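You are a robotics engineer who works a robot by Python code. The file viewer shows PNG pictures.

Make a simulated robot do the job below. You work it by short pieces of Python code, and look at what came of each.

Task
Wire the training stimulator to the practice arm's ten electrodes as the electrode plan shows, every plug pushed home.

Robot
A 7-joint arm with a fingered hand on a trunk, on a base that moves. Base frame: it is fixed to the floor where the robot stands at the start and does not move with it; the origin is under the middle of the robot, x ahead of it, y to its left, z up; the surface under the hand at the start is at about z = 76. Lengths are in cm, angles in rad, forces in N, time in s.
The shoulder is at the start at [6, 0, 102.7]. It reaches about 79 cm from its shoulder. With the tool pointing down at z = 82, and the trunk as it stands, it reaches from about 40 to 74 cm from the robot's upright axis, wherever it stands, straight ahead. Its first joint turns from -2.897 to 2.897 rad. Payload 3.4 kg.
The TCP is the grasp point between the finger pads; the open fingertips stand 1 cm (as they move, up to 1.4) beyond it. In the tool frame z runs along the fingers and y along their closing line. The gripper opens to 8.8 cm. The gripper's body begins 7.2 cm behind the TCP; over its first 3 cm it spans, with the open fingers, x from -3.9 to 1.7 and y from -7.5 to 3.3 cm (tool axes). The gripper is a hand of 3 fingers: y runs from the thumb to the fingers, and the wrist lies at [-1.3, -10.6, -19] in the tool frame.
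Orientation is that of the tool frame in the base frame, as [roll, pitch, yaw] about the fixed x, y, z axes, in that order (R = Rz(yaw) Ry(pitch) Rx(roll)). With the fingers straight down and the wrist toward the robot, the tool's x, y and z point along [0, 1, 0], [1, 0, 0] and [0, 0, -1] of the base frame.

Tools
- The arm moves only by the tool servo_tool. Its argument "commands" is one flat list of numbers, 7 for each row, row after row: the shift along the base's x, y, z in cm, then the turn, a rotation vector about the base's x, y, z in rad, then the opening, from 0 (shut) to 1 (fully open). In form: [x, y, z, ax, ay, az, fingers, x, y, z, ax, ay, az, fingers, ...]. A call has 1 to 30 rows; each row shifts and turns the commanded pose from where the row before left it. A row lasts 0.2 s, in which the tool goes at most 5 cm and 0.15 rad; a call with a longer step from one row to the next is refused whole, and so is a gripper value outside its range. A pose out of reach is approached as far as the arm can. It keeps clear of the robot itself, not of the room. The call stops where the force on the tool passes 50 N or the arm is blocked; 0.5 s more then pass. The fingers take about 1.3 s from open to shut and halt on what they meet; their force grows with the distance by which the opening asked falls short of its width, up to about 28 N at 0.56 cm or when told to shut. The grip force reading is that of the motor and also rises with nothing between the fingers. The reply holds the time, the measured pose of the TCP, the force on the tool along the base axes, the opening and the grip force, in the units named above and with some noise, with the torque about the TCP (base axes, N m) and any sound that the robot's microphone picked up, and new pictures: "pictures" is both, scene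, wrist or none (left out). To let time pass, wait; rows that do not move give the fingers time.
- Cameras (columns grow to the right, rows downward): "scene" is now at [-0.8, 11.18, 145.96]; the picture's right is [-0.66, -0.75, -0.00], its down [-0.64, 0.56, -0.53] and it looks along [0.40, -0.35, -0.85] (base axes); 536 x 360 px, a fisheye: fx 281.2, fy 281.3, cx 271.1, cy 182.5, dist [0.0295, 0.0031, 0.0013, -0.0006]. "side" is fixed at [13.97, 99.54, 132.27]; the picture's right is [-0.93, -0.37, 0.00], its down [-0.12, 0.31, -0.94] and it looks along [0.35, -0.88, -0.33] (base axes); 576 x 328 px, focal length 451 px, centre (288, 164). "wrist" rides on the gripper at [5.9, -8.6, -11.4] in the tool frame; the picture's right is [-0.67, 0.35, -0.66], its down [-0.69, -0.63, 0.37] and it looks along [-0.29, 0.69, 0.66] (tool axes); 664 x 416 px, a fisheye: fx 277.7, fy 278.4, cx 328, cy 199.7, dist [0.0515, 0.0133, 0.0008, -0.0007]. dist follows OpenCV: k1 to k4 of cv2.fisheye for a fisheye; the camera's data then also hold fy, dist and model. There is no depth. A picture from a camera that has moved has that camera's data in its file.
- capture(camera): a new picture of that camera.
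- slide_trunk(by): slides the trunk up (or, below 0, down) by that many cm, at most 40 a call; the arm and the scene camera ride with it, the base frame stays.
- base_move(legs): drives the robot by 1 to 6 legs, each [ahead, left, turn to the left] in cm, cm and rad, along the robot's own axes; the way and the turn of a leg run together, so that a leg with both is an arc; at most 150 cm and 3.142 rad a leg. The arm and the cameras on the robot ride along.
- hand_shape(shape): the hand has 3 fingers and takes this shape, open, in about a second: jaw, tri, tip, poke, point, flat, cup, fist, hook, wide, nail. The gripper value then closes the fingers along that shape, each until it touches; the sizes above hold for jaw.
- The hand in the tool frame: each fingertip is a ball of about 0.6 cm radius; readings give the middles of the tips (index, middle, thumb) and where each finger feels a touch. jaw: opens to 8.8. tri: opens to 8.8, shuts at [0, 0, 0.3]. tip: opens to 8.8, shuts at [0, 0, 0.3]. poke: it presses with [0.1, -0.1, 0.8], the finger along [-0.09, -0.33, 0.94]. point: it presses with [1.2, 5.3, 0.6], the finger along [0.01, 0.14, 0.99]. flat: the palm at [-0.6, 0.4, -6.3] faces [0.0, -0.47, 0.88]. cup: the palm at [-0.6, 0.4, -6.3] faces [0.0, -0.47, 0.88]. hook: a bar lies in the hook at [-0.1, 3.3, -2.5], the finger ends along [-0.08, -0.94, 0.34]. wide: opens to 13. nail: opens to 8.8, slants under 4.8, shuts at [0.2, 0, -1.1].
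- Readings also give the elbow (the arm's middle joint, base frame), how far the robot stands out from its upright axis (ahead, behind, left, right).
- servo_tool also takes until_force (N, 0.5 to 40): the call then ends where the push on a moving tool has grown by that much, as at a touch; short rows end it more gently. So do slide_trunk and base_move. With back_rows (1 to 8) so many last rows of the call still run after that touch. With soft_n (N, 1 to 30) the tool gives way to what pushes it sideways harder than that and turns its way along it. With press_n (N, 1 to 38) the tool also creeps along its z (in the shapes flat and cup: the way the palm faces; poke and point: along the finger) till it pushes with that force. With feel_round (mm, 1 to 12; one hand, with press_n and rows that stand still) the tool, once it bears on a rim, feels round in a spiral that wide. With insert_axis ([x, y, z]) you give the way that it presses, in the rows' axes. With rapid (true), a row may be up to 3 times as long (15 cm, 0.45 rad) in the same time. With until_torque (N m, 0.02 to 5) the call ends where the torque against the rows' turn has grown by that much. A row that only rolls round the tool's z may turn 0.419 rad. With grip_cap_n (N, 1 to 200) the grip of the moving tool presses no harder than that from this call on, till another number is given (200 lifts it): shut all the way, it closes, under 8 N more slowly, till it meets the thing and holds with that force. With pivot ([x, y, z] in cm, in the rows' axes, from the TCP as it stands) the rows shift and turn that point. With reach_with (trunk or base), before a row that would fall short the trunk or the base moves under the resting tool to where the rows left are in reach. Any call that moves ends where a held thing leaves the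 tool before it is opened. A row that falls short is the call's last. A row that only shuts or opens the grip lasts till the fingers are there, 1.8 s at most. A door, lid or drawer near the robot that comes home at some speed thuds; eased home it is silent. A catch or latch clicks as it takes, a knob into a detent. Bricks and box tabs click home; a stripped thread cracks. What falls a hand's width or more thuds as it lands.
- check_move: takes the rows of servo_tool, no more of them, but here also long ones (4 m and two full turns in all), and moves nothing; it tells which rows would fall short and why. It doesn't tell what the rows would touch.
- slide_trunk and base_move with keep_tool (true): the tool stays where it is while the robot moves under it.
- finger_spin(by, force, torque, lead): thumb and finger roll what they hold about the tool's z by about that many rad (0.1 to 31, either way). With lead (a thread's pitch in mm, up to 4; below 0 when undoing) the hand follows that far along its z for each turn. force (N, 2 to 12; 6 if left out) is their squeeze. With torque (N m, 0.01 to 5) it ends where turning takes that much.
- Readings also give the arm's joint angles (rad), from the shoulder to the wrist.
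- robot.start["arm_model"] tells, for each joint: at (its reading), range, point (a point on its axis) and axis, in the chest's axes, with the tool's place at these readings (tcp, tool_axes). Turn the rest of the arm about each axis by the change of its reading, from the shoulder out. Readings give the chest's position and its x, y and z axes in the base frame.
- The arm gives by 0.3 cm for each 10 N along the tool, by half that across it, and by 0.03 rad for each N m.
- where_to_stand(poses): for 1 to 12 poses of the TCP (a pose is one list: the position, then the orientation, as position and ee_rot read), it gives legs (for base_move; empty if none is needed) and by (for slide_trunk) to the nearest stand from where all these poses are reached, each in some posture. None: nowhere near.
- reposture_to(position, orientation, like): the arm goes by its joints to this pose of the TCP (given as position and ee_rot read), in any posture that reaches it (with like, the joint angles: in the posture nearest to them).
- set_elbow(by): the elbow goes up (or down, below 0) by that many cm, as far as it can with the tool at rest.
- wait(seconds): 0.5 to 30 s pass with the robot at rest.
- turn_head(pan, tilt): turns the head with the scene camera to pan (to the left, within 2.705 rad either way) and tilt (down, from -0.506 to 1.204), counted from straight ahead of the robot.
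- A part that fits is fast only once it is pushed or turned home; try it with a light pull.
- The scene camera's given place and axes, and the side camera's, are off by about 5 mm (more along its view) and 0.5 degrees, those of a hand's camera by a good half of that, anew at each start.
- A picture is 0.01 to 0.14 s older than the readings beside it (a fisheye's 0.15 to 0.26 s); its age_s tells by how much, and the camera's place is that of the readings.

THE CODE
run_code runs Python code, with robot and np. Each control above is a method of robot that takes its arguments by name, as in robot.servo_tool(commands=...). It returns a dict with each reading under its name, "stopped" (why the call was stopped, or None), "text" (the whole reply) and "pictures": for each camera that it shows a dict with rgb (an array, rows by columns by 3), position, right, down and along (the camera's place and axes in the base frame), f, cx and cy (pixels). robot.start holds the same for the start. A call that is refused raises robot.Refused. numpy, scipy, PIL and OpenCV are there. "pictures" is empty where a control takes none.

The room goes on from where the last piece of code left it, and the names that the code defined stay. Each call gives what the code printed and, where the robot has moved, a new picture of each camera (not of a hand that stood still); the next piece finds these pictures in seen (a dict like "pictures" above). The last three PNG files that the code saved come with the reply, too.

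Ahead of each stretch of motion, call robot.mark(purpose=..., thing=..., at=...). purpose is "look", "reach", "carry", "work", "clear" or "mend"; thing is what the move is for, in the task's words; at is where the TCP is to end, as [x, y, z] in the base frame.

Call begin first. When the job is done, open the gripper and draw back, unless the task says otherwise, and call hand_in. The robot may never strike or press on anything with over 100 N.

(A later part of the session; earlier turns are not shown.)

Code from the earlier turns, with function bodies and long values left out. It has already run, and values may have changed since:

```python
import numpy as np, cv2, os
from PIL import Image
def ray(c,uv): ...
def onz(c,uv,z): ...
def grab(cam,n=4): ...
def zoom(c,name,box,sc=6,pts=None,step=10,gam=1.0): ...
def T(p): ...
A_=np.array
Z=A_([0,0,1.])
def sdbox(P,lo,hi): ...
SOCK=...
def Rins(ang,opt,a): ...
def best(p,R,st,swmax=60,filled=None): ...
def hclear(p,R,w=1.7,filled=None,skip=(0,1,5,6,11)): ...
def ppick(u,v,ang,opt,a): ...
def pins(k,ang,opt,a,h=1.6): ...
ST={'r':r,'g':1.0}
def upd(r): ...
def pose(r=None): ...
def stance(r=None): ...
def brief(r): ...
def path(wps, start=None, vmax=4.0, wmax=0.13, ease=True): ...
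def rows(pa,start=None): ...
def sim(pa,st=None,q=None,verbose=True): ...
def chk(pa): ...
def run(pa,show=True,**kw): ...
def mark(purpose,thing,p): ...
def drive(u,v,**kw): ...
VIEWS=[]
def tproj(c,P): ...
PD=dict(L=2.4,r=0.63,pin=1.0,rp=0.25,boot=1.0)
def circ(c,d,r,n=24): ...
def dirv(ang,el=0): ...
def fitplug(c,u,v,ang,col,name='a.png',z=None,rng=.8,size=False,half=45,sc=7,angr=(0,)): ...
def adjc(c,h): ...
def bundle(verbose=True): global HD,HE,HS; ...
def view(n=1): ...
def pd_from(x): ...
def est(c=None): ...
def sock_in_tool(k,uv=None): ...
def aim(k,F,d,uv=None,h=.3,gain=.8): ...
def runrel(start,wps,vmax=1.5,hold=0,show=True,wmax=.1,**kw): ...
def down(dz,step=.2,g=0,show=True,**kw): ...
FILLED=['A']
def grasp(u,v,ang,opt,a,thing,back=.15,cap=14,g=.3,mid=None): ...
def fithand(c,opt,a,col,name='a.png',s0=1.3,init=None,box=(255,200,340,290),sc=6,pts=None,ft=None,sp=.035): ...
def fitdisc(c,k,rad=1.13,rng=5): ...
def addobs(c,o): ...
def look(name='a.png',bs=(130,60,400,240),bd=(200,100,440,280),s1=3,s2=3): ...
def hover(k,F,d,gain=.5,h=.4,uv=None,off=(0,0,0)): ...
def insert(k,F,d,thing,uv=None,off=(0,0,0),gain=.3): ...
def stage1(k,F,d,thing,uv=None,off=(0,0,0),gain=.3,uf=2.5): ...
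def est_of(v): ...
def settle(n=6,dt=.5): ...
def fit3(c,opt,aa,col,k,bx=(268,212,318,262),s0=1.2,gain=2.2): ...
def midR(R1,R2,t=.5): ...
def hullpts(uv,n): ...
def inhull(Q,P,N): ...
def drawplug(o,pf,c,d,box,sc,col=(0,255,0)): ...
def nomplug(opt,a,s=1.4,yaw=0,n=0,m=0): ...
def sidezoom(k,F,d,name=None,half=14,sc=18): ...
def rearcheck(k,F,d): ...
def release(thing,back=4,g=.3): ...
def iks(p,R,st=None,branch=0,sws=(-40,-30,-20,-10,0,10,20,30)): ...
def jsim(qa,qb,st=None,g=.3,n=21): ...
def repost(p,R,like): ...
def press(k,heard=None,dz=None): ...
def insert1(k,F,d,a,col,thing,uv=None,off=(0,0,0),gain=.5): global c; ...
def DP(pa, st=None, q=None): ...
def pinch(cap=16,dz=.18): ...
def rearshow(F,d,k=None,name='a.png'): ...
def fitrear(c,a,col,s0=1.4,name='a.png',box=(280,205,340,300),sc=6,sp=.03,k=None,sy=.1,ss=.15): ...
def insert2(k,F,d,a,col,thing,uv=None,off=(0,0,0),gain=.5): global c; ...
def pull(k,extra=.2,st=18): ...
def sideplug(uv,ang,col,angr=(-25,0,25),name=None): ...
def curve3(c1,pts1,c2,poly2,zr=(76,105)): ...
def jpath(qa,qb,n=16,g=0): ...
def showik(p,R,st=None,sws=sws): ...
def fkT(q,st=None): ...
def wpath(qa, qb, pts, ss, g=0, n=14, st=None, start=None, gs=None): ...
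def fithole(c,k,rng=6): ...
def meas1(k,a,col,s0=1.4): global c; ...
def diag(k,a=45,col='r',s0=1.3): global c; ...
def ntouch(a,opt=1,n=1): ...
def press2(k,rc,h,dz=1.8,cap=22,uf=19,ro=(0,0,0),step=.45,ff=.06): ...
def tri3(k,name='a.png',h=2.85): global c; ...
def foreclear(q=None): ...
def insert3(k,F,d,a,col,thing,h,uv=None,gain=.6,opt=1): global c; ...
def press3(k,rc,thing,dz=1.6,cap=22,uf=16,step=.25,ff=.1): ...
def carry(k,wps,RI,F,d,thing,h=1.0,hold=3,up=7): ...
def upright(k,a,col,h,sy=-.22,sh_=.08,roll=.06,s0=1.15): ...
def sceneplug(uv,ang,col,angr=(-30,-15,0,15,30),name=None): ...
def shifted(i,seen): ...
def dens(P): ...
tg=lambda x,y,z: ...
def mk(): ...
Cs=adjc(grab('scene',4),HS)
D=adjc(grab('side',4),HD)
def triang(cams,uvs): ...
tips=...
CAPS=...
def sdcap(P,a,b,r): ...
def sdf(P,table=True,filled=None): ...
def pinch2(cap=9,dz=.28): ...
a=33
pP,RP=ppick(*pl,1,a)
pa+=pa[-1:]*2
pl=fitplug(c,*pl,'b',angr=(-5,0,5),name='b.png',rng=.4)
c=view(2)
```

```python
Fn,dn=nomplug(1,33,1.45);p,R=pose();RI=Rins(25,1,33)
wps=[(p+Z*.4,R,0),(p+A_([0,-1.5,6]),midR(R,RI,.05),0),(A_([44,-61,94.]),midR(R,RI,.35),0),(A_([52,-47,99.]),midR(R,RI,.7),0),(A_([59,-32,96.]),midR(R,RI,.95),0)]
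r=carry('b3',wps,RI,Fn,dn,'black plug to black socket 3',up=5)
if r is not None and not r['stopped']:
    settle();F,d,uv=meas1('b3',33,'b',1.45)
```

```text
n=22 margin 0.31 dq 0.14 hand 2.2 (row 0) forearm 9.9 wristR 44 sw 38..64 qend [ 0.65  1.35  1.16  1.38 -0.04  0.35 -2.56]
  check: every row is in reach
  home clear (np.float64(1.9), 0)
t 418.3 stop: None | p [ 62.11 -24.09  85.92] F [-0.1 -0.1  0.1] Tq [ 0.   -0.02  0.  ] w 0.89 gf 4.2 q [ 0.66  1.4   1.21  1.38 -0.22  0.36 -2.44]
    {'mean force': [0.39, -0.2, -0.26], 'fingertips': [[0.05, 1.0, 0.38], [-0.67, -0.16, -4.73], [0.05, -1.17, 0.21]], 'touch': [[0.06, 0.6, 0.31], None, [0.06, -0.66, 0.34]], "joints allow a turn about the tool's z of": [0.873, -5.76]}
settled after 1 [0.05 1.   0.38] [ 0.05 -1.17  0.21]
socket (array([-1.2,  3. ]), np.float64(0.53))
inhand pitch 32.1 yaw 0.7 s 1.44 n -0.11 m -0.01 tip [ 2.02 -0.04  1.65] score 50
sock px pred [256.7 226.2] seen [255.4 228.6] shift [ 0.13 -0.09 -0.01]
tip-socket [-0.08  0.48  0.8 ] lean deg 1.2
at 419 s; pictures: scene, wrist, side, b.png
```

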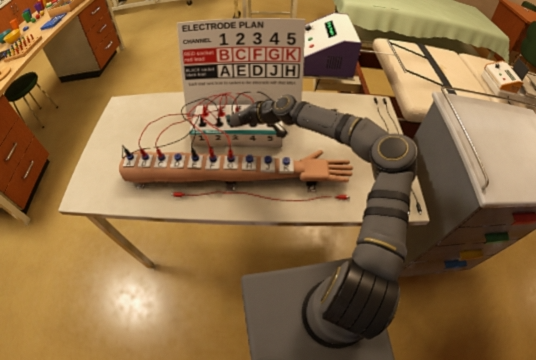

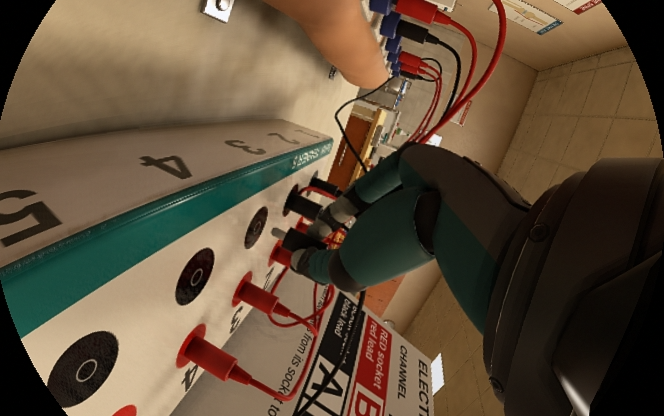

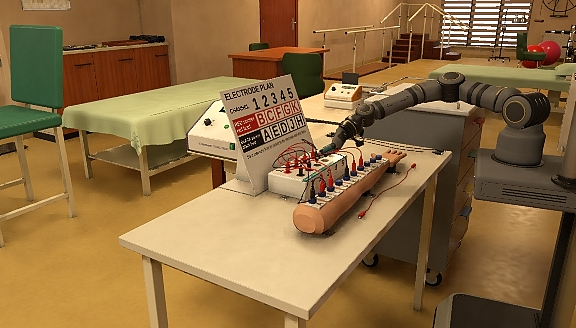

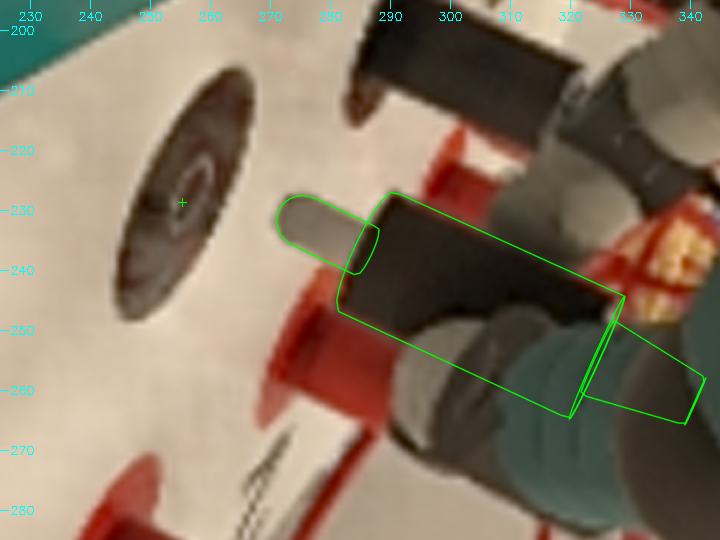

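```python
def insert4(k,F,d,a,col,thing,h,uv,gain=.4,s0=1.45):
    global c
    dep=stage1(k,F,d,thing,uv=uv,gain=gain)
    c=view(2);F2,d2=fithand(c,1,a,col,s0=s0,name='b.png',box=(235,190,355,285));dw=est(VIEWS[-1])[1]@d2;print('dir',dw.round(3));ok=False
    if dep>.12 and np.hypot(*dw[:2])<.12:
        ok=press3(k,A_([dw[0],dw[1],0])*1.6-dirv(h+90)*.12,thing,dz=1.9-dep,ff=.1,uf=17)
        if not ok: diag(k,a,col,s0-.2)
    brief(ST['r']);c=view(2);Image.fromarray(zoom(c,None,(235,190,355,285),6,gam=.6)).save('a.png');return ok
ok=insert4('b3',F,d,33,'b','black plug into black socket 3',25,A_([257.0,227.4]))
```

```text
sock px pred [256.7 226.2] seen [257.  227.4] shift [ 0.05 -0.02  0.04]
tip-socket [-0.    0.41  0.75] lean deg 1.2
stage1 depth 0.29 F [ 0.2 -0.2 -0.1] None stopped xy err [-0.01 -0.1 ] tip shift [[0.06, -0.06, -0.06], [0.0, 0.0, 0.0]]
inhand pitch 31.5 yaw 0.8 s 1.38 n -0.11 m -0.00 tip [ 2.01 -0.06  1.58] score 44
dir [-0.02   0.005 -1.   ]
press depth 1.32 F [-2.4  3.6 13.1] heard snap gf 22.1  [[0.04, 0.98, 0.28], [-0.08, -0.86, 0.16]]
pull n=2 depth 0.94 F [-1.3  1.6 -5.2] mean [-0.03, 2.95, -4.82] None
HOLDS
t 424.5 stop: None | p [ 62.26 -24.84  84.26] F [-1.3  1.6 -5.2] Tq [-0.03  0.    0.02] w 0.69 gf 22.0 q [ 0.68  1.46  1.22  1.37 -0.24  0.36 -2.48]
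    {'mean force': [-0.03, 2.95, -4.82], 'fingertips': [[0.12, 1.02, 0.32], [-0.67, -0.17, -4.9], [0.26, -0.88, 0.17]], 'touch': [[0.07, 0.74, 0.31], None, [0.16, -0.48, 0.21]], "joints allow a turn about the tool's z of": [0.873, -5.76]}
at 425 s; pictures: scene, wrist, side, b.png, a.png
```

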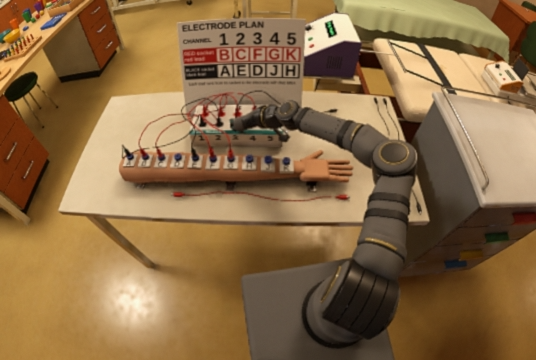

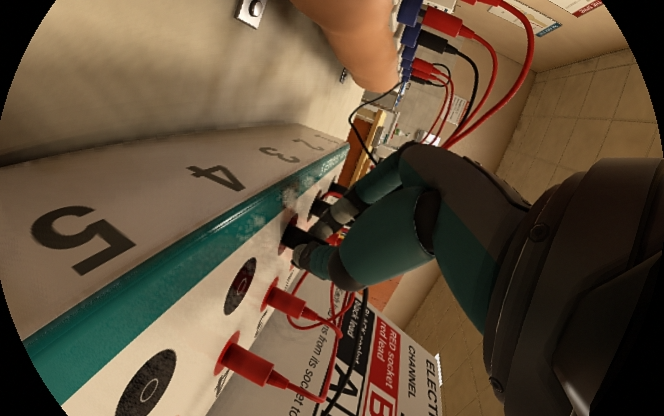

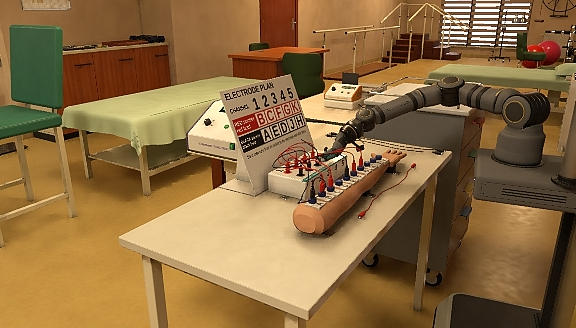

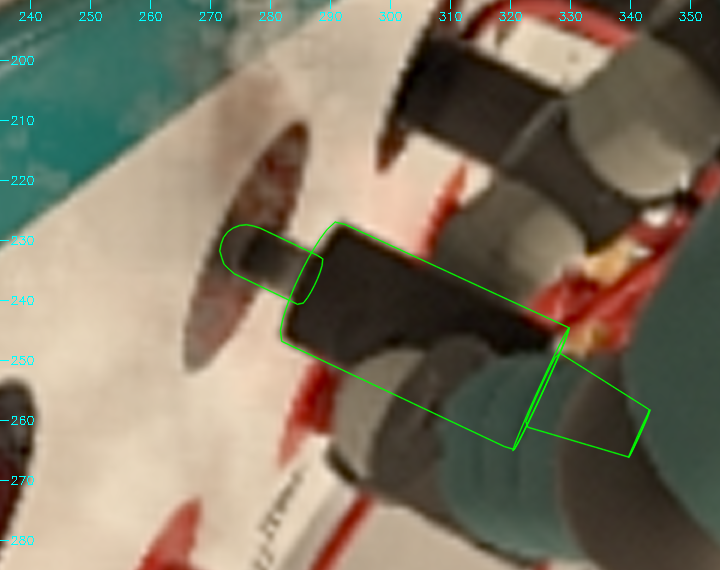

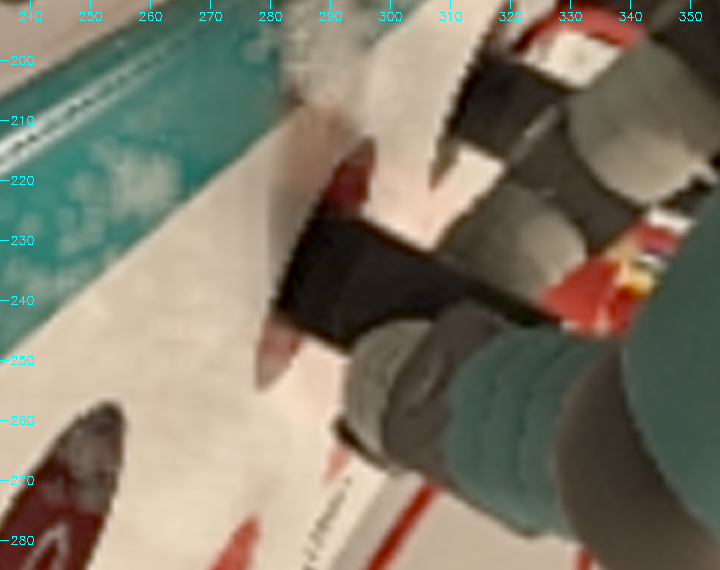

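```python
look('b.png',bs=(230,70,420,200),bd=(300,110,420,175),s1=4,s2=8)
```

```text
at 425 s; pictures: b.png
```

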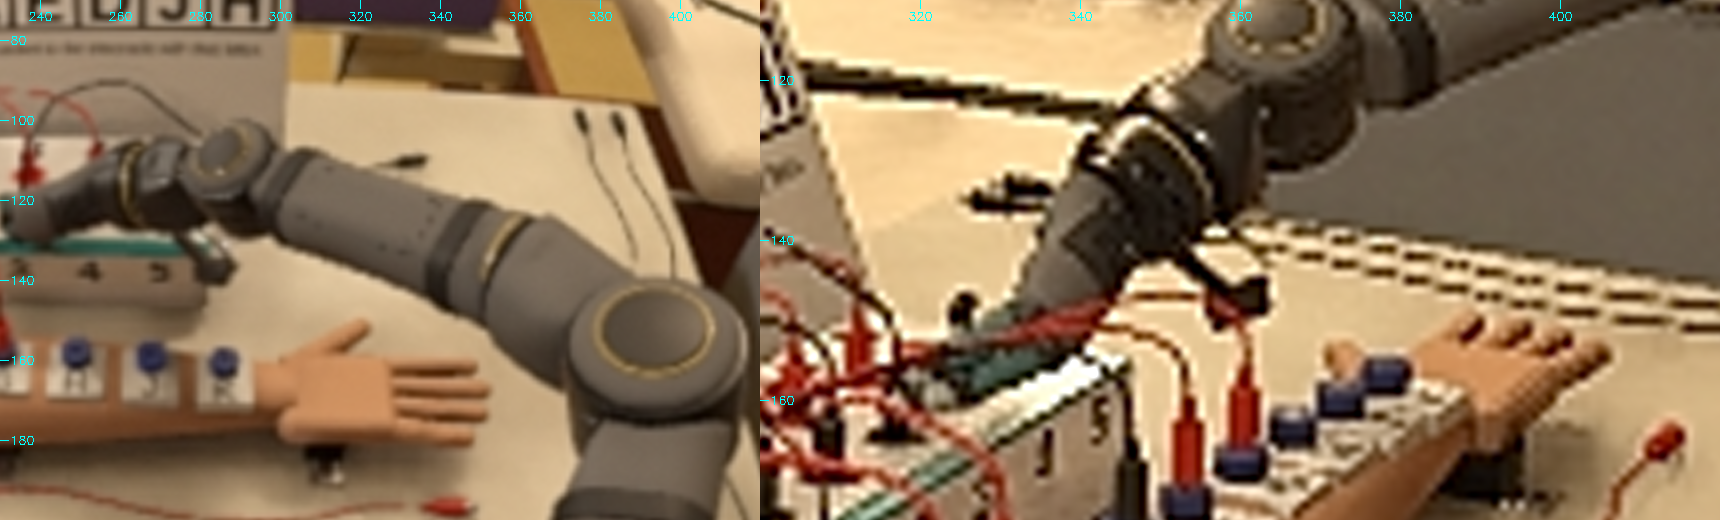

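```python
pl=sceneplug((333,110.3),-80,'b',name='a.png')
for a in (30,35,40,45):
    pP,RP=ppick(*pl,-1,a);print(a,hclear(pP,RP,w=1.95),best(pP,RP,stance(),swmax=80))
pP,RP=ppick(*pl,-1,40);showik(pP,RP)
for h in (-15,0,15,30,45):
    pI,RI=pins('D',h,-1,40);print('D',h,hclear(pI,RI));showik(pI,RI,sws=(0,30,60))
```

```text
plug [ 76.35 -58.35] ang -77.9 [] score 0.66
30 (np.float64(2.2), 7) (-1, None)
35 (np.float64(2.1), 7) (-1, None)
40 (np.float64(1.9), 7) (-1, None)
45 (np.float64(1.7), 7) (-1, None)
  out of reach
D -15 (np.float64(1.9), 2)
  out of reach
D 0 (np.float64(1.6), 7)
  out of reach
D 15 (np.float64(0.7), 7)
  b 1 sw 0 [-0.94  1.1   0.    1.03  2.06 -1.34  0.04] m 0.67
  b 1 sw 30 [-0.65  1.17  0.57  1.03  1.59 -1.57  0.1 ] m 0.44
  b 1 sw 60 [-0.45  1.38  1.07  1.03  1.11 -1.79  0.05] m 0.21
D 30 (np.float64(0.2), 10)
  b 1 sw 0 [-0.92  0.91  0.    1.39  1.87 -1.06  0.11] m 0.94
  b 1 sw 30 [-0.5   1.02  0.63  1.39  1.43 -1.37  0.14] m 0.64
  b 1 sw 60 [-0.25  1.29  1.11  1.39  1.01 -1.65  0.03] m 0.35
D 45 (np.float64(-0.6), 10)
  b 1 sw 0 [-0.86  0.78  0.    1.63  1.59 -0.82  0.2 ] m 0.94
  b 1 sw 30 [-0.34  0.91  0.68  1.63  1.23 -1.16  0.14] m 0.84
  b 1 sw 60 [-0.06  1.24  1.15  1.63  0.88 -1.47 -0.04] m 0.54
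at 425 s; pictures: a.png
```

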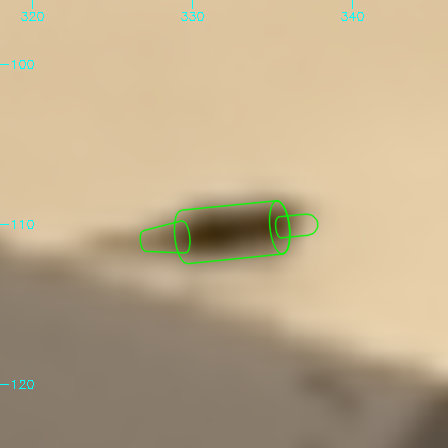

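```python
FL=list(FILLED)
need=dict(T3=[ppick(*pl,-1,a) for a in (35,)],D=[pins('D',h,-1,35) for h in (0,8,15)],
 FRr=[ppick(39.4,-56.7,-90,1,28)],K=[pins('K',h,1,28) for h in (30,45,60)],FRl=[ppick(39.3,-8.4,90,1,40)],r5=[pins('r5',h,1,40) for h in (0,15)],
 R2n=[ppick(35.4,-77.1,180,-1,42)],R3n=[ppick(35.5,-81.1,180,-1,42)],
 b4=[pins('b4',h,-1,42) for h in (0,30,60)],b5=[pins('b5',h,-1,42) for h in (0,30,60)],
 T4=[ppick(72,-65,-78,-1,35)],T5=[ppick(72,-71,-78,-1,35)],J=[pins('J',h,-1,35) for h in (0,15,30,45,60)],H=[pins('H',h,-1,35) for h in (0,15,30,45,60)])
sts=[(bu,bv) for bu in (3,5,7) for bv in (-40,-44,-48,-51)]
print('     ',' '.join('%3d,%3d'%s for s in sts))
for k,v in need.items():
    print('%5s'%k,' '.join('%7.2f'%max(best(p,R,(bu,bv,9.8,102.6),swmax=80)[0] for p,R in v) for bu,bv in sts),[float(hclear(p,R)[0]) for p,R in v])
for k in 'JH':
    print(k,[(h,round(best(*pins(k,h,-1,35),(5,-48,9.8,102.6),swmax=80)[0],2)) for h in (-30,-15,0,15,30,45,60)])
print('D',[(a,h,float(hclear(*pins('D',h,-1,a))[0])) for a in (25,35,45) for h in (0,10,20)])
```

```text
3,-40   3,-44   3,-48   3,-51   5,-40   5,-44   5,-48   5,-51   7,-40   7,-44   7,-48   7,-51
   T3    0.49    0.63    0.69    0.71    0.77    0.81    0.84    0.84    0.88    0.91    0.93    0.93 [2.1]
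    D    0.78    0.82    0.75    0.69    0.77    0.80    0.74    0.68    0.75    0.79    0.72    0.67 [1.7, 1.2, 0.8]
  FRr    0.55    0.55    0.55    0.55    0.58    0.56    0.58    0.58    0.61    0.57    0.62    0.62 [0.4]
    K    0.58    0.63    0.56    0.60    0.59    0.55    0.56    0.61    0.56    0.56    0.59    0.57 [1.9, 2.1, 2.2]
  FRl    0.22    0.32    0.45    0.55    0.16    0.27    0.40    0.50    0.12    0.23    0.35    0.46 [-0.3]
   r5    1.01    1.07    1.13    1.13    1.01    1.04    1.02    1.01    0.97    0.93    0.91    0.90 [1.7, 2.0]
  R2n    0.98    1.01    0.94    0.87    1.02    0.95    0.85    0.78    0.99    0.87    0.76    0.69 [1.8]
  R3n    0.92    0.98    1.01    0.97    0.97    1.02    0.96    0.88    1.01    1.00    0.87    0.79 [1.9]
   b4    0.58    0.64    0.72    0.79    0.55    0.55    0.64    0.71    0.55    0.55    0.56    0.63 [2.0, 2.0, 2.0]
   b5    0.59    0.58    0.61    0.67    0.52    0.52    0.53    0.58    0.52    0.52    0.52    0.52 [2.0, 2.0, 2.0]
   T4    0.80    0.86    0.90    0.92    0.89    0.94    0.98    1.00    0.96    1.01    1.05    1.06 [2.1]
   T5    0.49    0.75    0.83    0.87    0.76    0.85    0.92    0.95    0.86    0.94    0.99    1.02 [2.1]
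    J    0.14    0.23    0.35    0.44    0.08    0.18    0.29    0.39    0.02    0.12    0.24    0.34 [1.9, 2.0, 2.0, 1.7, 1.8]
    H    0.26    0.38    0.51    0.62    0.21    0.33    0.46    0.57    0.15    0.28    0.41    0.53 [2.1, 2.1, 2.1, 1.8, 1.9]
J [(-30, np.float64(0.57)), (-15, np.float64(0.51)), (0, np.float64(0.29)), (15, np.float64(0.1)), (30, np.float64(-0.05)), (45, np.float64(-0.14)), (60, np.float64(-0.13))]
H [(-30, np.float64(0.47)), (-15, np.float64(0.65)), (0, np.float64(0.46)), (15, np.float64(0.25)), (30, np.float64(0.08)), (45, np.float64(-0.04)), (60, np.float64(-0.08))]
D [(25, 0, 1.9), (25, 10, 1.2), (25, 20, 0.6), (35, 0, 1.7), (35, 10, 1.0), (35, 20, 0.5), (45, 0, 1.5), (45, 10, 0.9), (45, 20, 0.5)]
at 425 s; pictures: none, as the robot has not moved
```

```python
a=35;pP,RP=ppick(*pl,-1,a);pH=pP+Z*5
p,R=pose()
def mk(): return path([(p-R[:,2]*3+Z*1.5,R,.3),(p-R[:,2]*5+Z*9+A_([0,-3,0]),midR(R,RP,.15),.3),(A_([60,-45,98.]),midR(R,RP,.6),.3)])
pa=mk();q=sim(pa);t=chk(pa)
if t.startswith('every'):
    release('black plug in black socket 3');r=run(mk())
    mark('reach','other plug of the black lead in socket 3',pP);r=drive(4.8,-50)
    pa=path([(pH+Z*6+A_([-1.5,1,0]),RP,.3),(pH,RP,.3)]);pa+=pa[-1:]*3;q=sim(pa);t=chk(pa)
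    if t.startswith('every'):
        r=run(pa);c=view(2);pl=fitplug(c,*pl,'b',angr=(-10,0,10));print(foreclear())
```

```text
n=11 margin 0.57 dq 0.33 hand 1.5 (row 0) forearm 9.1 wristR 37 sw 12..70 qend [ 0.68  0.34  0.66  1.92  0.32 -0.07 -1.48]
  check: every row is in reach
released w 2.91 None None
t 429.7 stop: None | p [ 59.95 -44.95  98.16] F [-0.1 -0.2  0.3] Tq [0.01 0.03 0.02] w 2.9 gf 0.1 q [ 0.68  0.34  0.67  1.92  0.47 -0.07 -1.64]
    {'fingertips': [[0.05, 1.9, 0.29], [-0.81, -0.41, -4.04], [0.05, -1.94, 0.16]], "joints allow a turn about the tool's z of": [6.109, -2.793]}
t 431.1 stop: None | p [ 65.28 -43.83  98.14] F [ 1.3 -0.1  0.6] Tq [ 0.03  0.01 -0.04] w 2.9 gf 0.0 q [ 0.68  0.34  0.67  1.92  0.48 -0.07 -1.64]
    {'fingertips': [[0.05, 1.9, 0.29], [-0.81, -0.41, -4.04], [0.05, -1.94, 0.16]]}
[  4.96 -49.98   9.66 102.81] [-3.8, -49.7, -0.008]
  n=11 margin 0.70 dq 0.55 hand 6.4 (row 5) forearm 12.9 wristR 39 sw -52..10 qend [-0.25  1.32 -0.95  1.03  0.96  0.35 -0.82]
  check: every row is in reach
t 433.3 stop: None | p [ 76.27 -58.21  81.89] F [-0.5  0.8  0.9] Tq [0.01 0.01 0.03] w 2.9 gf 0.1 q [-0.21  1.28 -0.85  1.02  0.78  0.32 -0.73]
    {'mean force': [0.34, -0.34, -0.01], 'fingertips': [[0.05, 1.9, 0.29], [-0.81, -0.41, -4.04], [0.05, -1.94, 0.16]], "joints allow a turn about the tool's z of": [1.047, -0.524]}
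plug [ 76.43 -58.55] ang -74.0 [] score 0.42
12.8
at 433 s; pictures: scene, wrist, side, a.png
```

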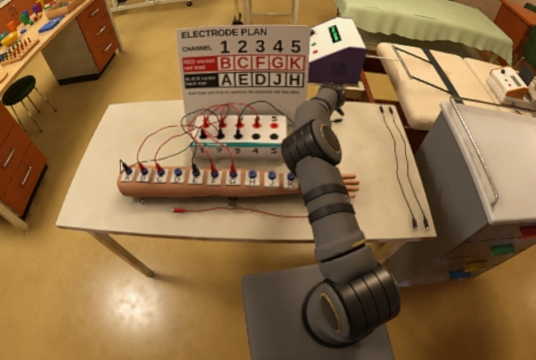

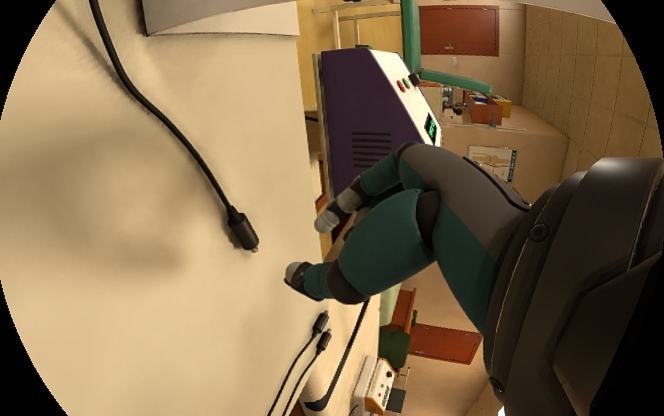

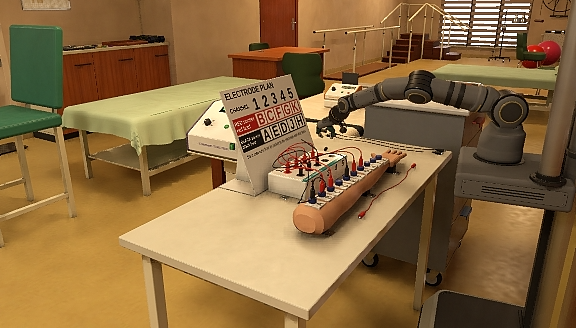

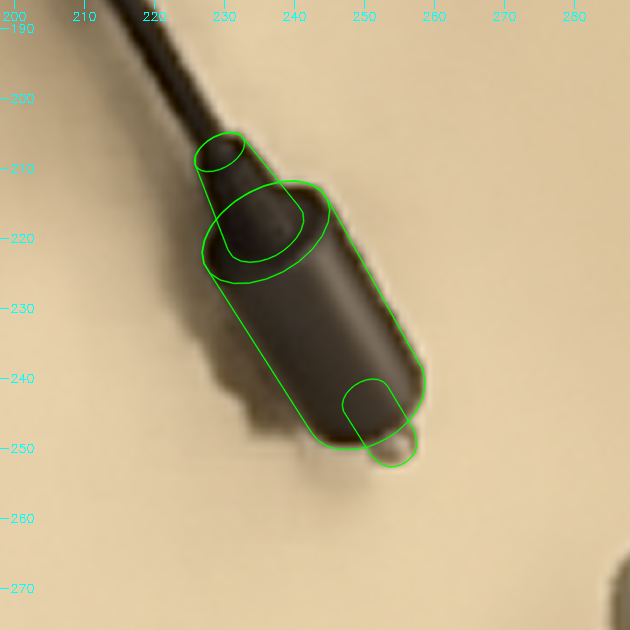

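```python
r=grasp(*pl,-1,35,'other plug of the black lead in socket 3',back=.3)
c=view(2);pl2=fitplug(c,*pl,'b',name='b.png',rng=.4)
r=pinch2();ntouch(35,-1)
c=view(3);p,R=est(VIEWS[-1]);ft=A_(ST['r']['fingertips']);g=p+R@((ft[0]+ft[2])/2);s0=float((A_([pl2[0],pl2[1],0])-g*A_([1,1,0]))@dirv(pl[2]))+1.2;print('s0',round(s0,2),'pinch z',g[2].round(2))
F,d=fitrear(c,35,'b',s0=s0,name='a.png',box=(260,195,350,295),sc=6)
```

```text
t 436.0 stop: stopped in row 5: the force on the tool changed by as much as was asked; the commanded pose now lies on the row's line, as far along as the tool got | p [ 76.35 -58.25  77.08] F [ 0.8 -0.2  1.1] Tq [-0.03 -0.02 -0.03] w 2.59 gf 0.1 q [-0.12  1.32 -0.69  1.    0.79  0.19 -0.85]
    {'fingertips': [[0.05, 1.9, 0.29], [-0.81, -0.41, -4.04], [-0.1, -1.93, 0.27]], 'touch': [None, None, [0.24, -2.3, 0.99]], "joints allow a turn about the tool's z of": [1.047, -0.524], 'stopped in row 5': "the force on the tool changed by as much as was asked; the commanded pose now lies on the row's line, as far along as the tool got"}
plug [ 76.29 -58.62] ang -55.1 [] score 0.15
t 438.1 stop: None | p [ 76.35 -58.09  77.1 ] F [ 1.3 -0.3  4.8] Tq [ 0.01 -0.09 -0.02] w 0.47 gf 9.2 q [-0.12  1.33 -0.69  0.99  0.79  0.19 -0.85]
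    {'mean force': [1.45, 0.09, 4.68], 'fingertips': [[0.02, 0.96, 0.44], [-0.72, -0.32, -4.66], [0.11, -0.94, 0.19]], 'touch': [[0.13, 0.95, 0.54], None, [-0.01, -0.56, 0.34]], "joints allow a turn about the tool's z of": [1.047, -0.524]}
touch offsets [-0.15, -0.05] tip distance 1.92
s0 1.62 pinch z 76.73
rear pitch 34.8 yaw -3.0 s 1.53 n 0.04 m 0.06 tip [-1.95 -0.06  1.76] score/yaw [(28, -3), (28, -2), (28, -3), (28, -3), (28, -2), (18, 5)]
at 438 s; pictures: scene, wrist, side, b.png, a.png
```

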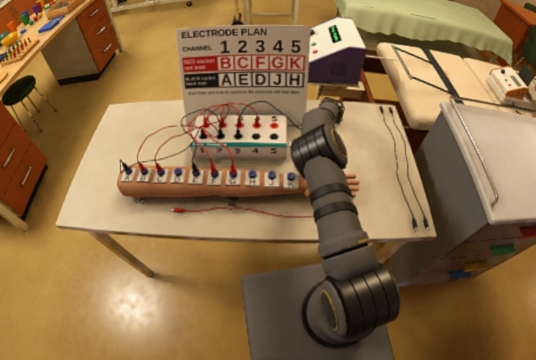

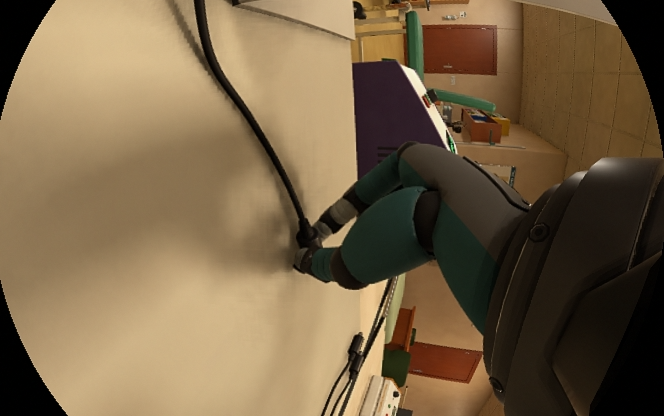

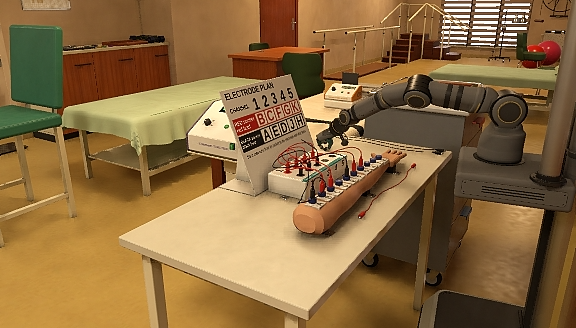

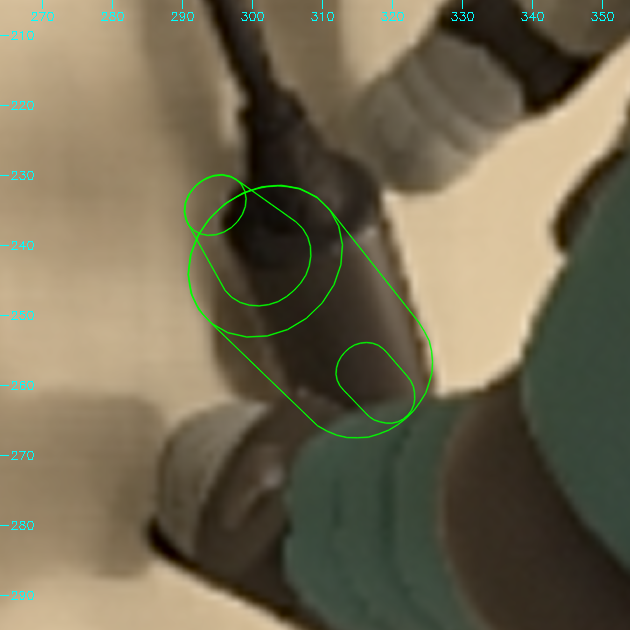

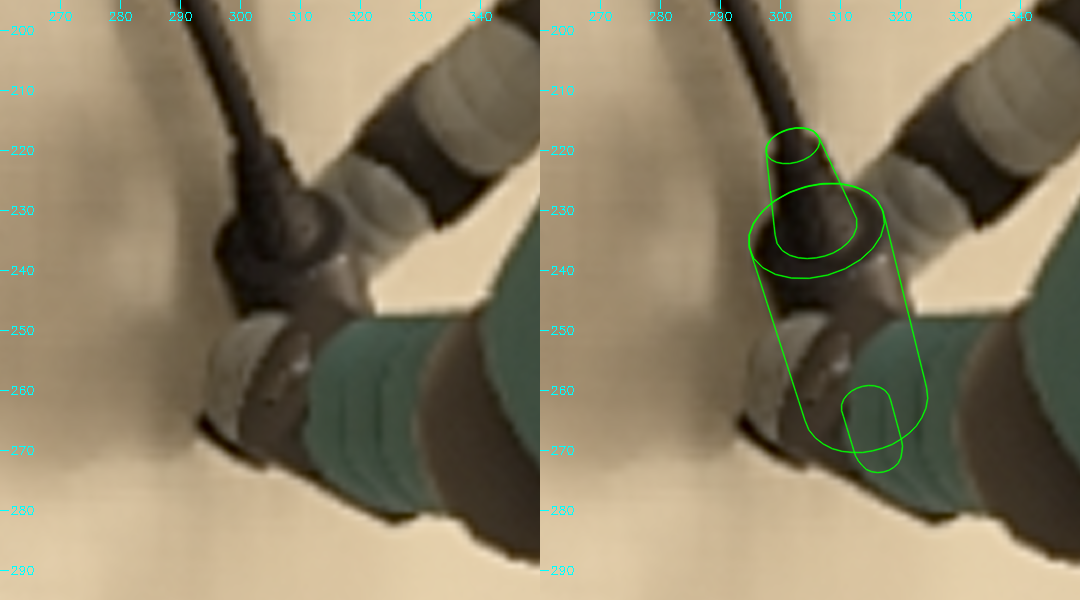

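```python
Fn,dn=nomplug(-1,35,1.53);p,R=pose();RI=Rins(8,-1,35);pI=SOCK['D']+Z*2.4-RI@(Fn+dn*PD['pin']);showik(pI,RI,sws=(-30,0,30,60));print(hclear(pI-3.4*Z,RI))
Rm=Rins(50,-1,25)
wps=[(p+Z*.5,R,0),(p+A_([-1,0,7]),R,0),(A_([68,-48,100.]),midR(R,Rm,.25),0),(A_([62,-28,110.]),midR(R,Rm,.65),0),(A_([58,-7,106.]),Rm,0),(A_([51,-4,100.]),midR(Rm,RI,.6),0),(pI+Z*5,RI,0),(pI,RI,0)]
pa=path(wps);q=sim(pa);t=chk(pa);print(DP(pa));print([(w[1]@dn).round(2).tolist() for w in wps])
```

```text
b 0 sw 30 [-0.7   1.08  0.6   1.16 -1.5   1.75 -2.84] m 0.16
  b 1 sw -30 [-1.38  1.08 -0.6   1.16  2.58 -1.31  0.04] m 0.28
  b 1 sw 0 [-1.04  0.99  0.    1.16  2.1  -1.5   0.22] m 0.51
  b 1 sw 30 [-0.7   1.08  0.6   1.16  1.65 -1.75  0.3 ] m 0.26
(np.float64(1.2), 7)
  n=27 margin 0.33 dq 0.33 hand 2.6 (row 26) forearm 12.7 wristR 38 sw -96..-28 qend [-1.68  1.59 -1.51  1.16  0.47  1.29  2.67]
  check: every row is in reach
(np.float64(0.35), array([-1.68,  1.61, -1.54,  1.16,  0.51,  1.3 ,  2.65]))
[[0.27, -0.96, -0.0], [0.27, -0.96, -0.0], [0.12, -0.91, -0.4], [0.03, -0.45, -0.89], [0.11, 0.13, -0.98], [0.06, 0.04, -1.0], [-0.0, -0.0, -1.0], [-0.0, -0.0, -1.0]]
at 438 s; pictures: scene, wrist, side
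```

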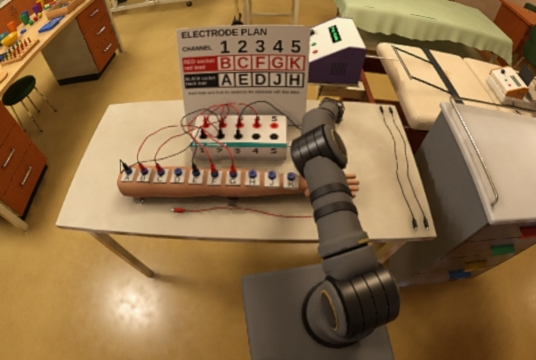

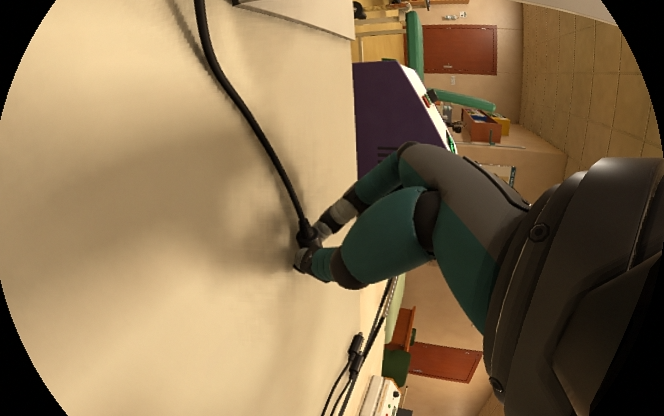

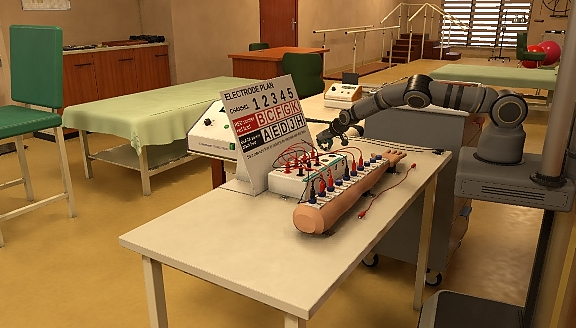

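```python
pa=path(wps);pa+=pa[-1:]*3
mark('carry','black plug to electrode D',pI-Z*3.4);r=run(pa)
if not r['stopped']:
    settle();c=view(3);F,d=fitrear(c,35,'b',s0=1.53,name='a.png',box=(275,200,360,310),sc=6,k='D');print(tproj(c,SOCK['D']),fithole(c,'D'))
```

```text
t 444.3 stop: None | p [46.7  -9.12 90.02] F [-0.4 -0.5 -0.1] Tq [-0.    0.01  0.02] w 0.41 gf 3.8 q [-1.67  1.78 -1.77  1.18  0.78  1.37  2.53]
    {'mean force': [0.0, 0.33, -0.35], 'fingertips': [[0.02, 0.96, 0.44], [-0.65, -0.27, -4.67], [-0.03, -1.03, 0.24]], 'touch': [[0.05, 0.72, 0.37], None, [-0.05, -0.58, 0.28]], "joints allow a turn about the tool's z of": [0.873, -0.873]}
settled after 1 [0.02 0.96 0.44] [-0.03 -1.03  0.24]
rear pitch 34.0 yaw 0.4 s 1.45 n 0.08 m 0.04 tip [-1.95  0.02  1.74] score/yaw [(40, 0), (40, 1), (40, 0), (40, 0), (40, 1), (40, 1)]
[[321.49  290.526]] (array([324.392, 292.212]), array([2.9, 1.7]), np.float64(0.34))
at 445 s; pictures: scene, wrist, side, a.png
```

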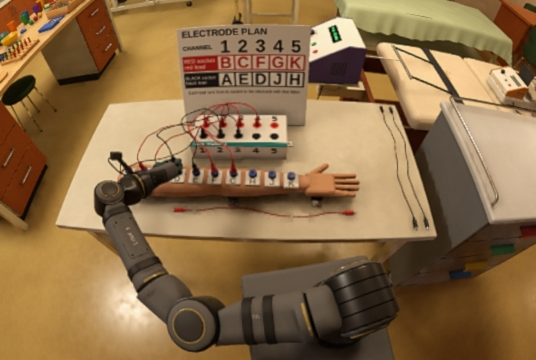

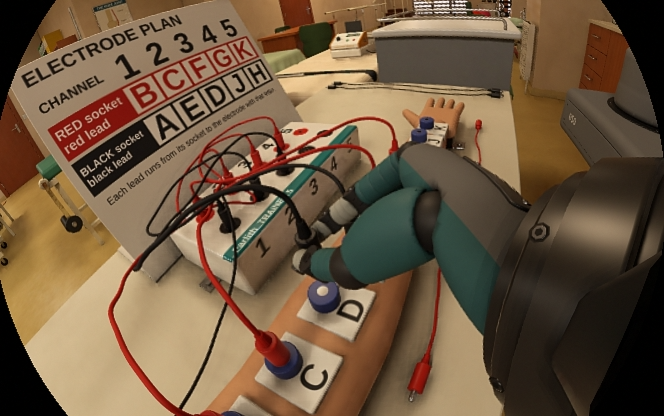

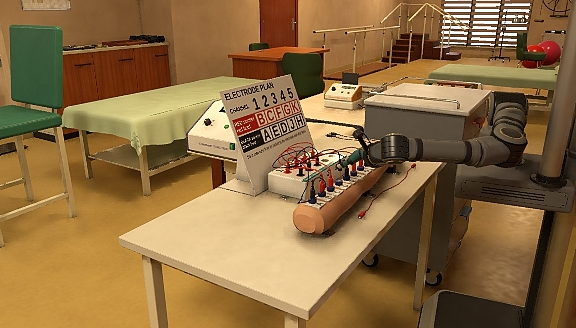

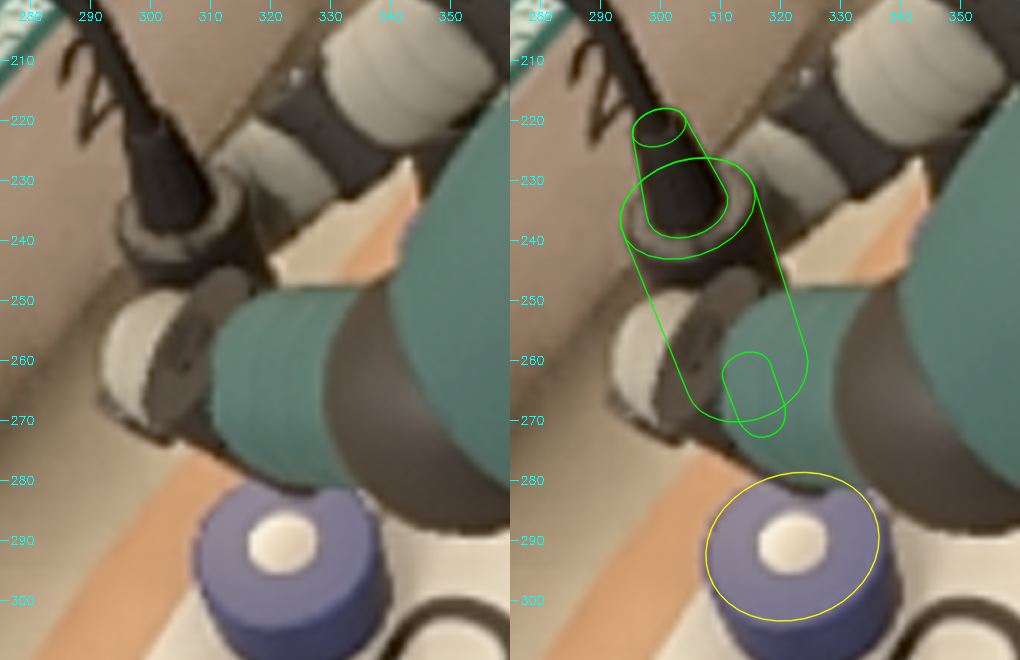

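```python
uv=A_([322.2,290.4]);st0,p2,R2=aim('D',F,d,uv=uv,gain=.5,h=.35)
o1=sidezoom('D',F,d,half=13,sc=22)
Cs=adjc(grab('scene',6),HS);p,R=est(VIEWS[-1]);u0=tproj(Cs,SOCK['D'])[0];bx=(int(u0[0]-13),int(u0[1]-18),int(u0[0]+13),int(u0[1]+8))
o2=zoom(Cs,None,bx,22,pts=tproj(Cs,[SOCK['D'],p+R@(F+d),p+R@F,p+R@(F-2.4*d)]),step=5,gam=.75)
hh=min(o1.shape[0],o2.shape[0]);Image.fromarray(np.hstack([o1[:hh],o2[:hh]])).save('a.png')
```

```text
sock px pred [321.9 290.7] seen [322.2 290.4] shift [-0.01 -0.02  0.01]
tip-socket [-0.1  -0.09  2.18] lean deg 1.0
at 445 s; pictures: a.png
```

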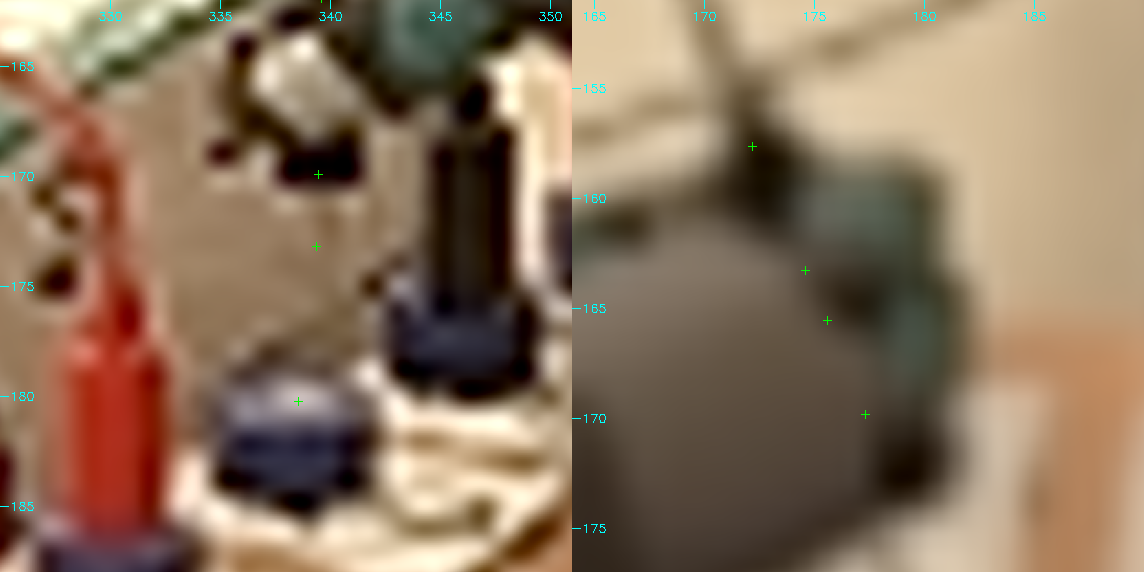

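```python
def stage1(k,F,d,thing,uv=None,off=(0,0,0),gain=.3,uf=2.5):
    st0,p2,R2=aim(k,F,d,uv=uv,gain=max(gain,1e-4),h=.35);p2=p2+A_(off);mark('work',thing,p2-Z*1.35)
    dw=R2@d;ST['recentre']=A_([dw[0],dw[1],0])*1.5;z0=p2[2]-.35;ST['z0']=z0;f0=A_(ST['r']['fingertips'])
    wps=[(p2+Z*.5,R2,0),(p2,R2,0)] if st0[0][2]-p2[2]>1.1 else [(p2,R2,0)]
    pa=path(wps,start=st0,vmax=.5,wmax=.08,ease=False);pa+=[(p2-Z*.19*i,R2,0) for i in range(1,7)]
    r=upd(robot.servo_tool(commands=rows(pa,st0).ravel().tolist(),until_force=uf))
    dep=z0-est()[0][2];print('stage1 depth %.2f'%dep,'F',T(r['wrist_force']).round(1),r.get('heard'),'stopped' if r['stopped'] else '', 'xy err',(est()[0]-p2)[:2].round(2),'tip shift',(A_(r['fingertips'])-f0)[[0,2]].round(2).tolist())
    return dep
def check2(k,a,col,s0,F,d):
    global c
    c=view(3);F2,d2=fitrear(c,a,col,s0=s0,name=None,box=(280,205,350,300),sc=6,k=k);p,R=est(VIEWS[-1]);dw=R@d2
    print('dir',dw.round(3),'change %.1f'%np.degrees(np.arccos(min(1,d@d2))),'tip-socket',(p+R@(F2+d2*PD['pin'])-SOCK[k]).round(2))
    o1=sidezoom(k,F2,d2,half=13,sc=22);im=ST['img'];hh=min(o1.shape[0],im.shape[0]);Image.fromarray(np.hstack([im[:hh],o1[:hh]])).save('a.png');return F2,d2,dw
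dep=stage1('D',F,d,'black plug into electrode D',uv=uv,off=(.04,.01,0),gain=.5,uf=3)
F2,d2,dw=check2('D',35,'b',1.45,F,d)
```

```text
sock px pred [321.9 290.7] seen [322.2 290.4] shift [-0.01 -0.02  0.01]
tip-socket [-0.1  -0.09  2.18] lean deg 1.0
stage1 depth 0.28 F [-1.2 -0.2 -0.4] None stopped xy err [0.1  0.06] tip shift [[0.08, 0.06, 0.04], [0.0, 0.0, 0.0]]
rear pitch 35.2 yaw 3.3 s 1.32 n 0.14 m 0.04 tip [-1.73  0.16  1.78] score/yaw [(36, 3), (36, 3), (36, 3), (36, 3), (36, 3), (20, -3)]
dir [ 0.021 -0.054 -0.998] change 3.1 tip-socket [ 0.32 -0.08 -0.1 ]
at 447 s; pictures: scene, wrist, side, a.png
```

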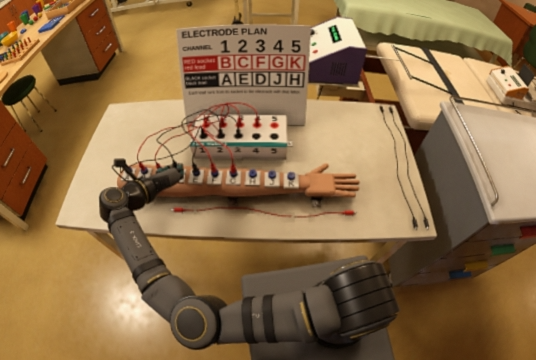

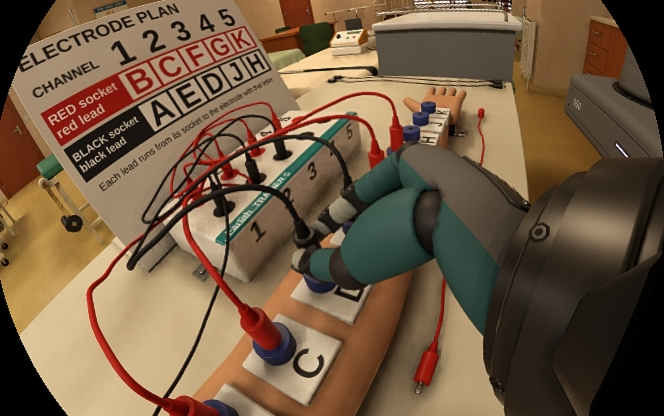

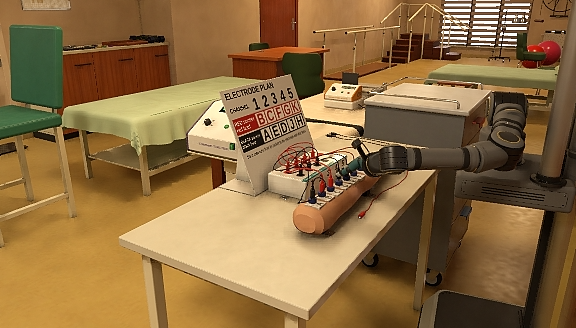

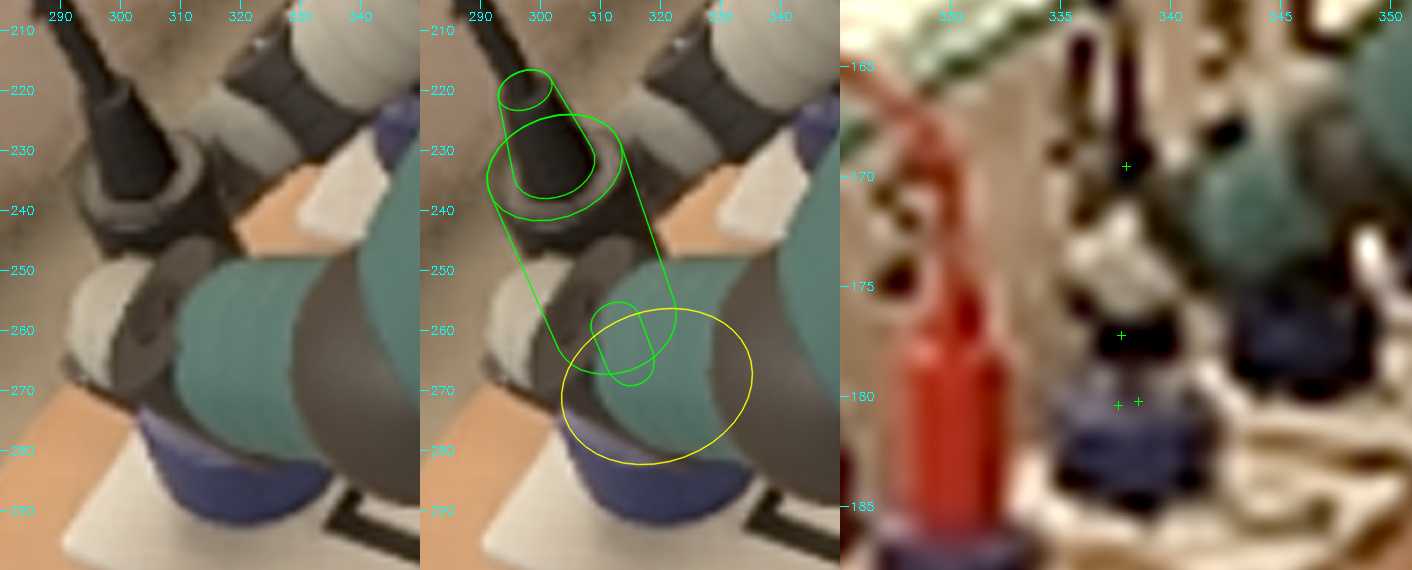

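```python
def lean2(k,F2,d2):
    p,R=est(VIEWS[-1]);B=p+R@(F2-d2*PD['L'])-SOCK[k];ft=A_(ST['r']['fingertips']);g=p+R@((ft[0]+ft[2])/2)-SOCK[k];print('rear face - hole',B.round(2),'pinch - hole',g.round(2),'index z %.2f thumb z %.2f'%tuple((p+R@ft[i]-SOCK[k])[2] for i in (0,2)));return B
B=lean2('D',F2,d2)
o=zoom(c,None,(290,255,350,305),10,gam=.7);pf=lambda P:tproj(c,P)
for dz in (0,-1.2):cv2.polylines(o,[np.round((pf(circ(SOCK['D']+Z*dz,Z,1.1,40))-A_([290,255]))*10*16).astype(np.int32)],True,(255,255,0),1,cv2.LINE_AA,4)
Image.fromarray(o).save('a.png')
```

```text
rear face - hole [0.25 0.1  3.24] pinch - hole [0.13 0.06 2.15] index z 2.14 thumb z 2.17
at 447 s; pictures: a.png
```

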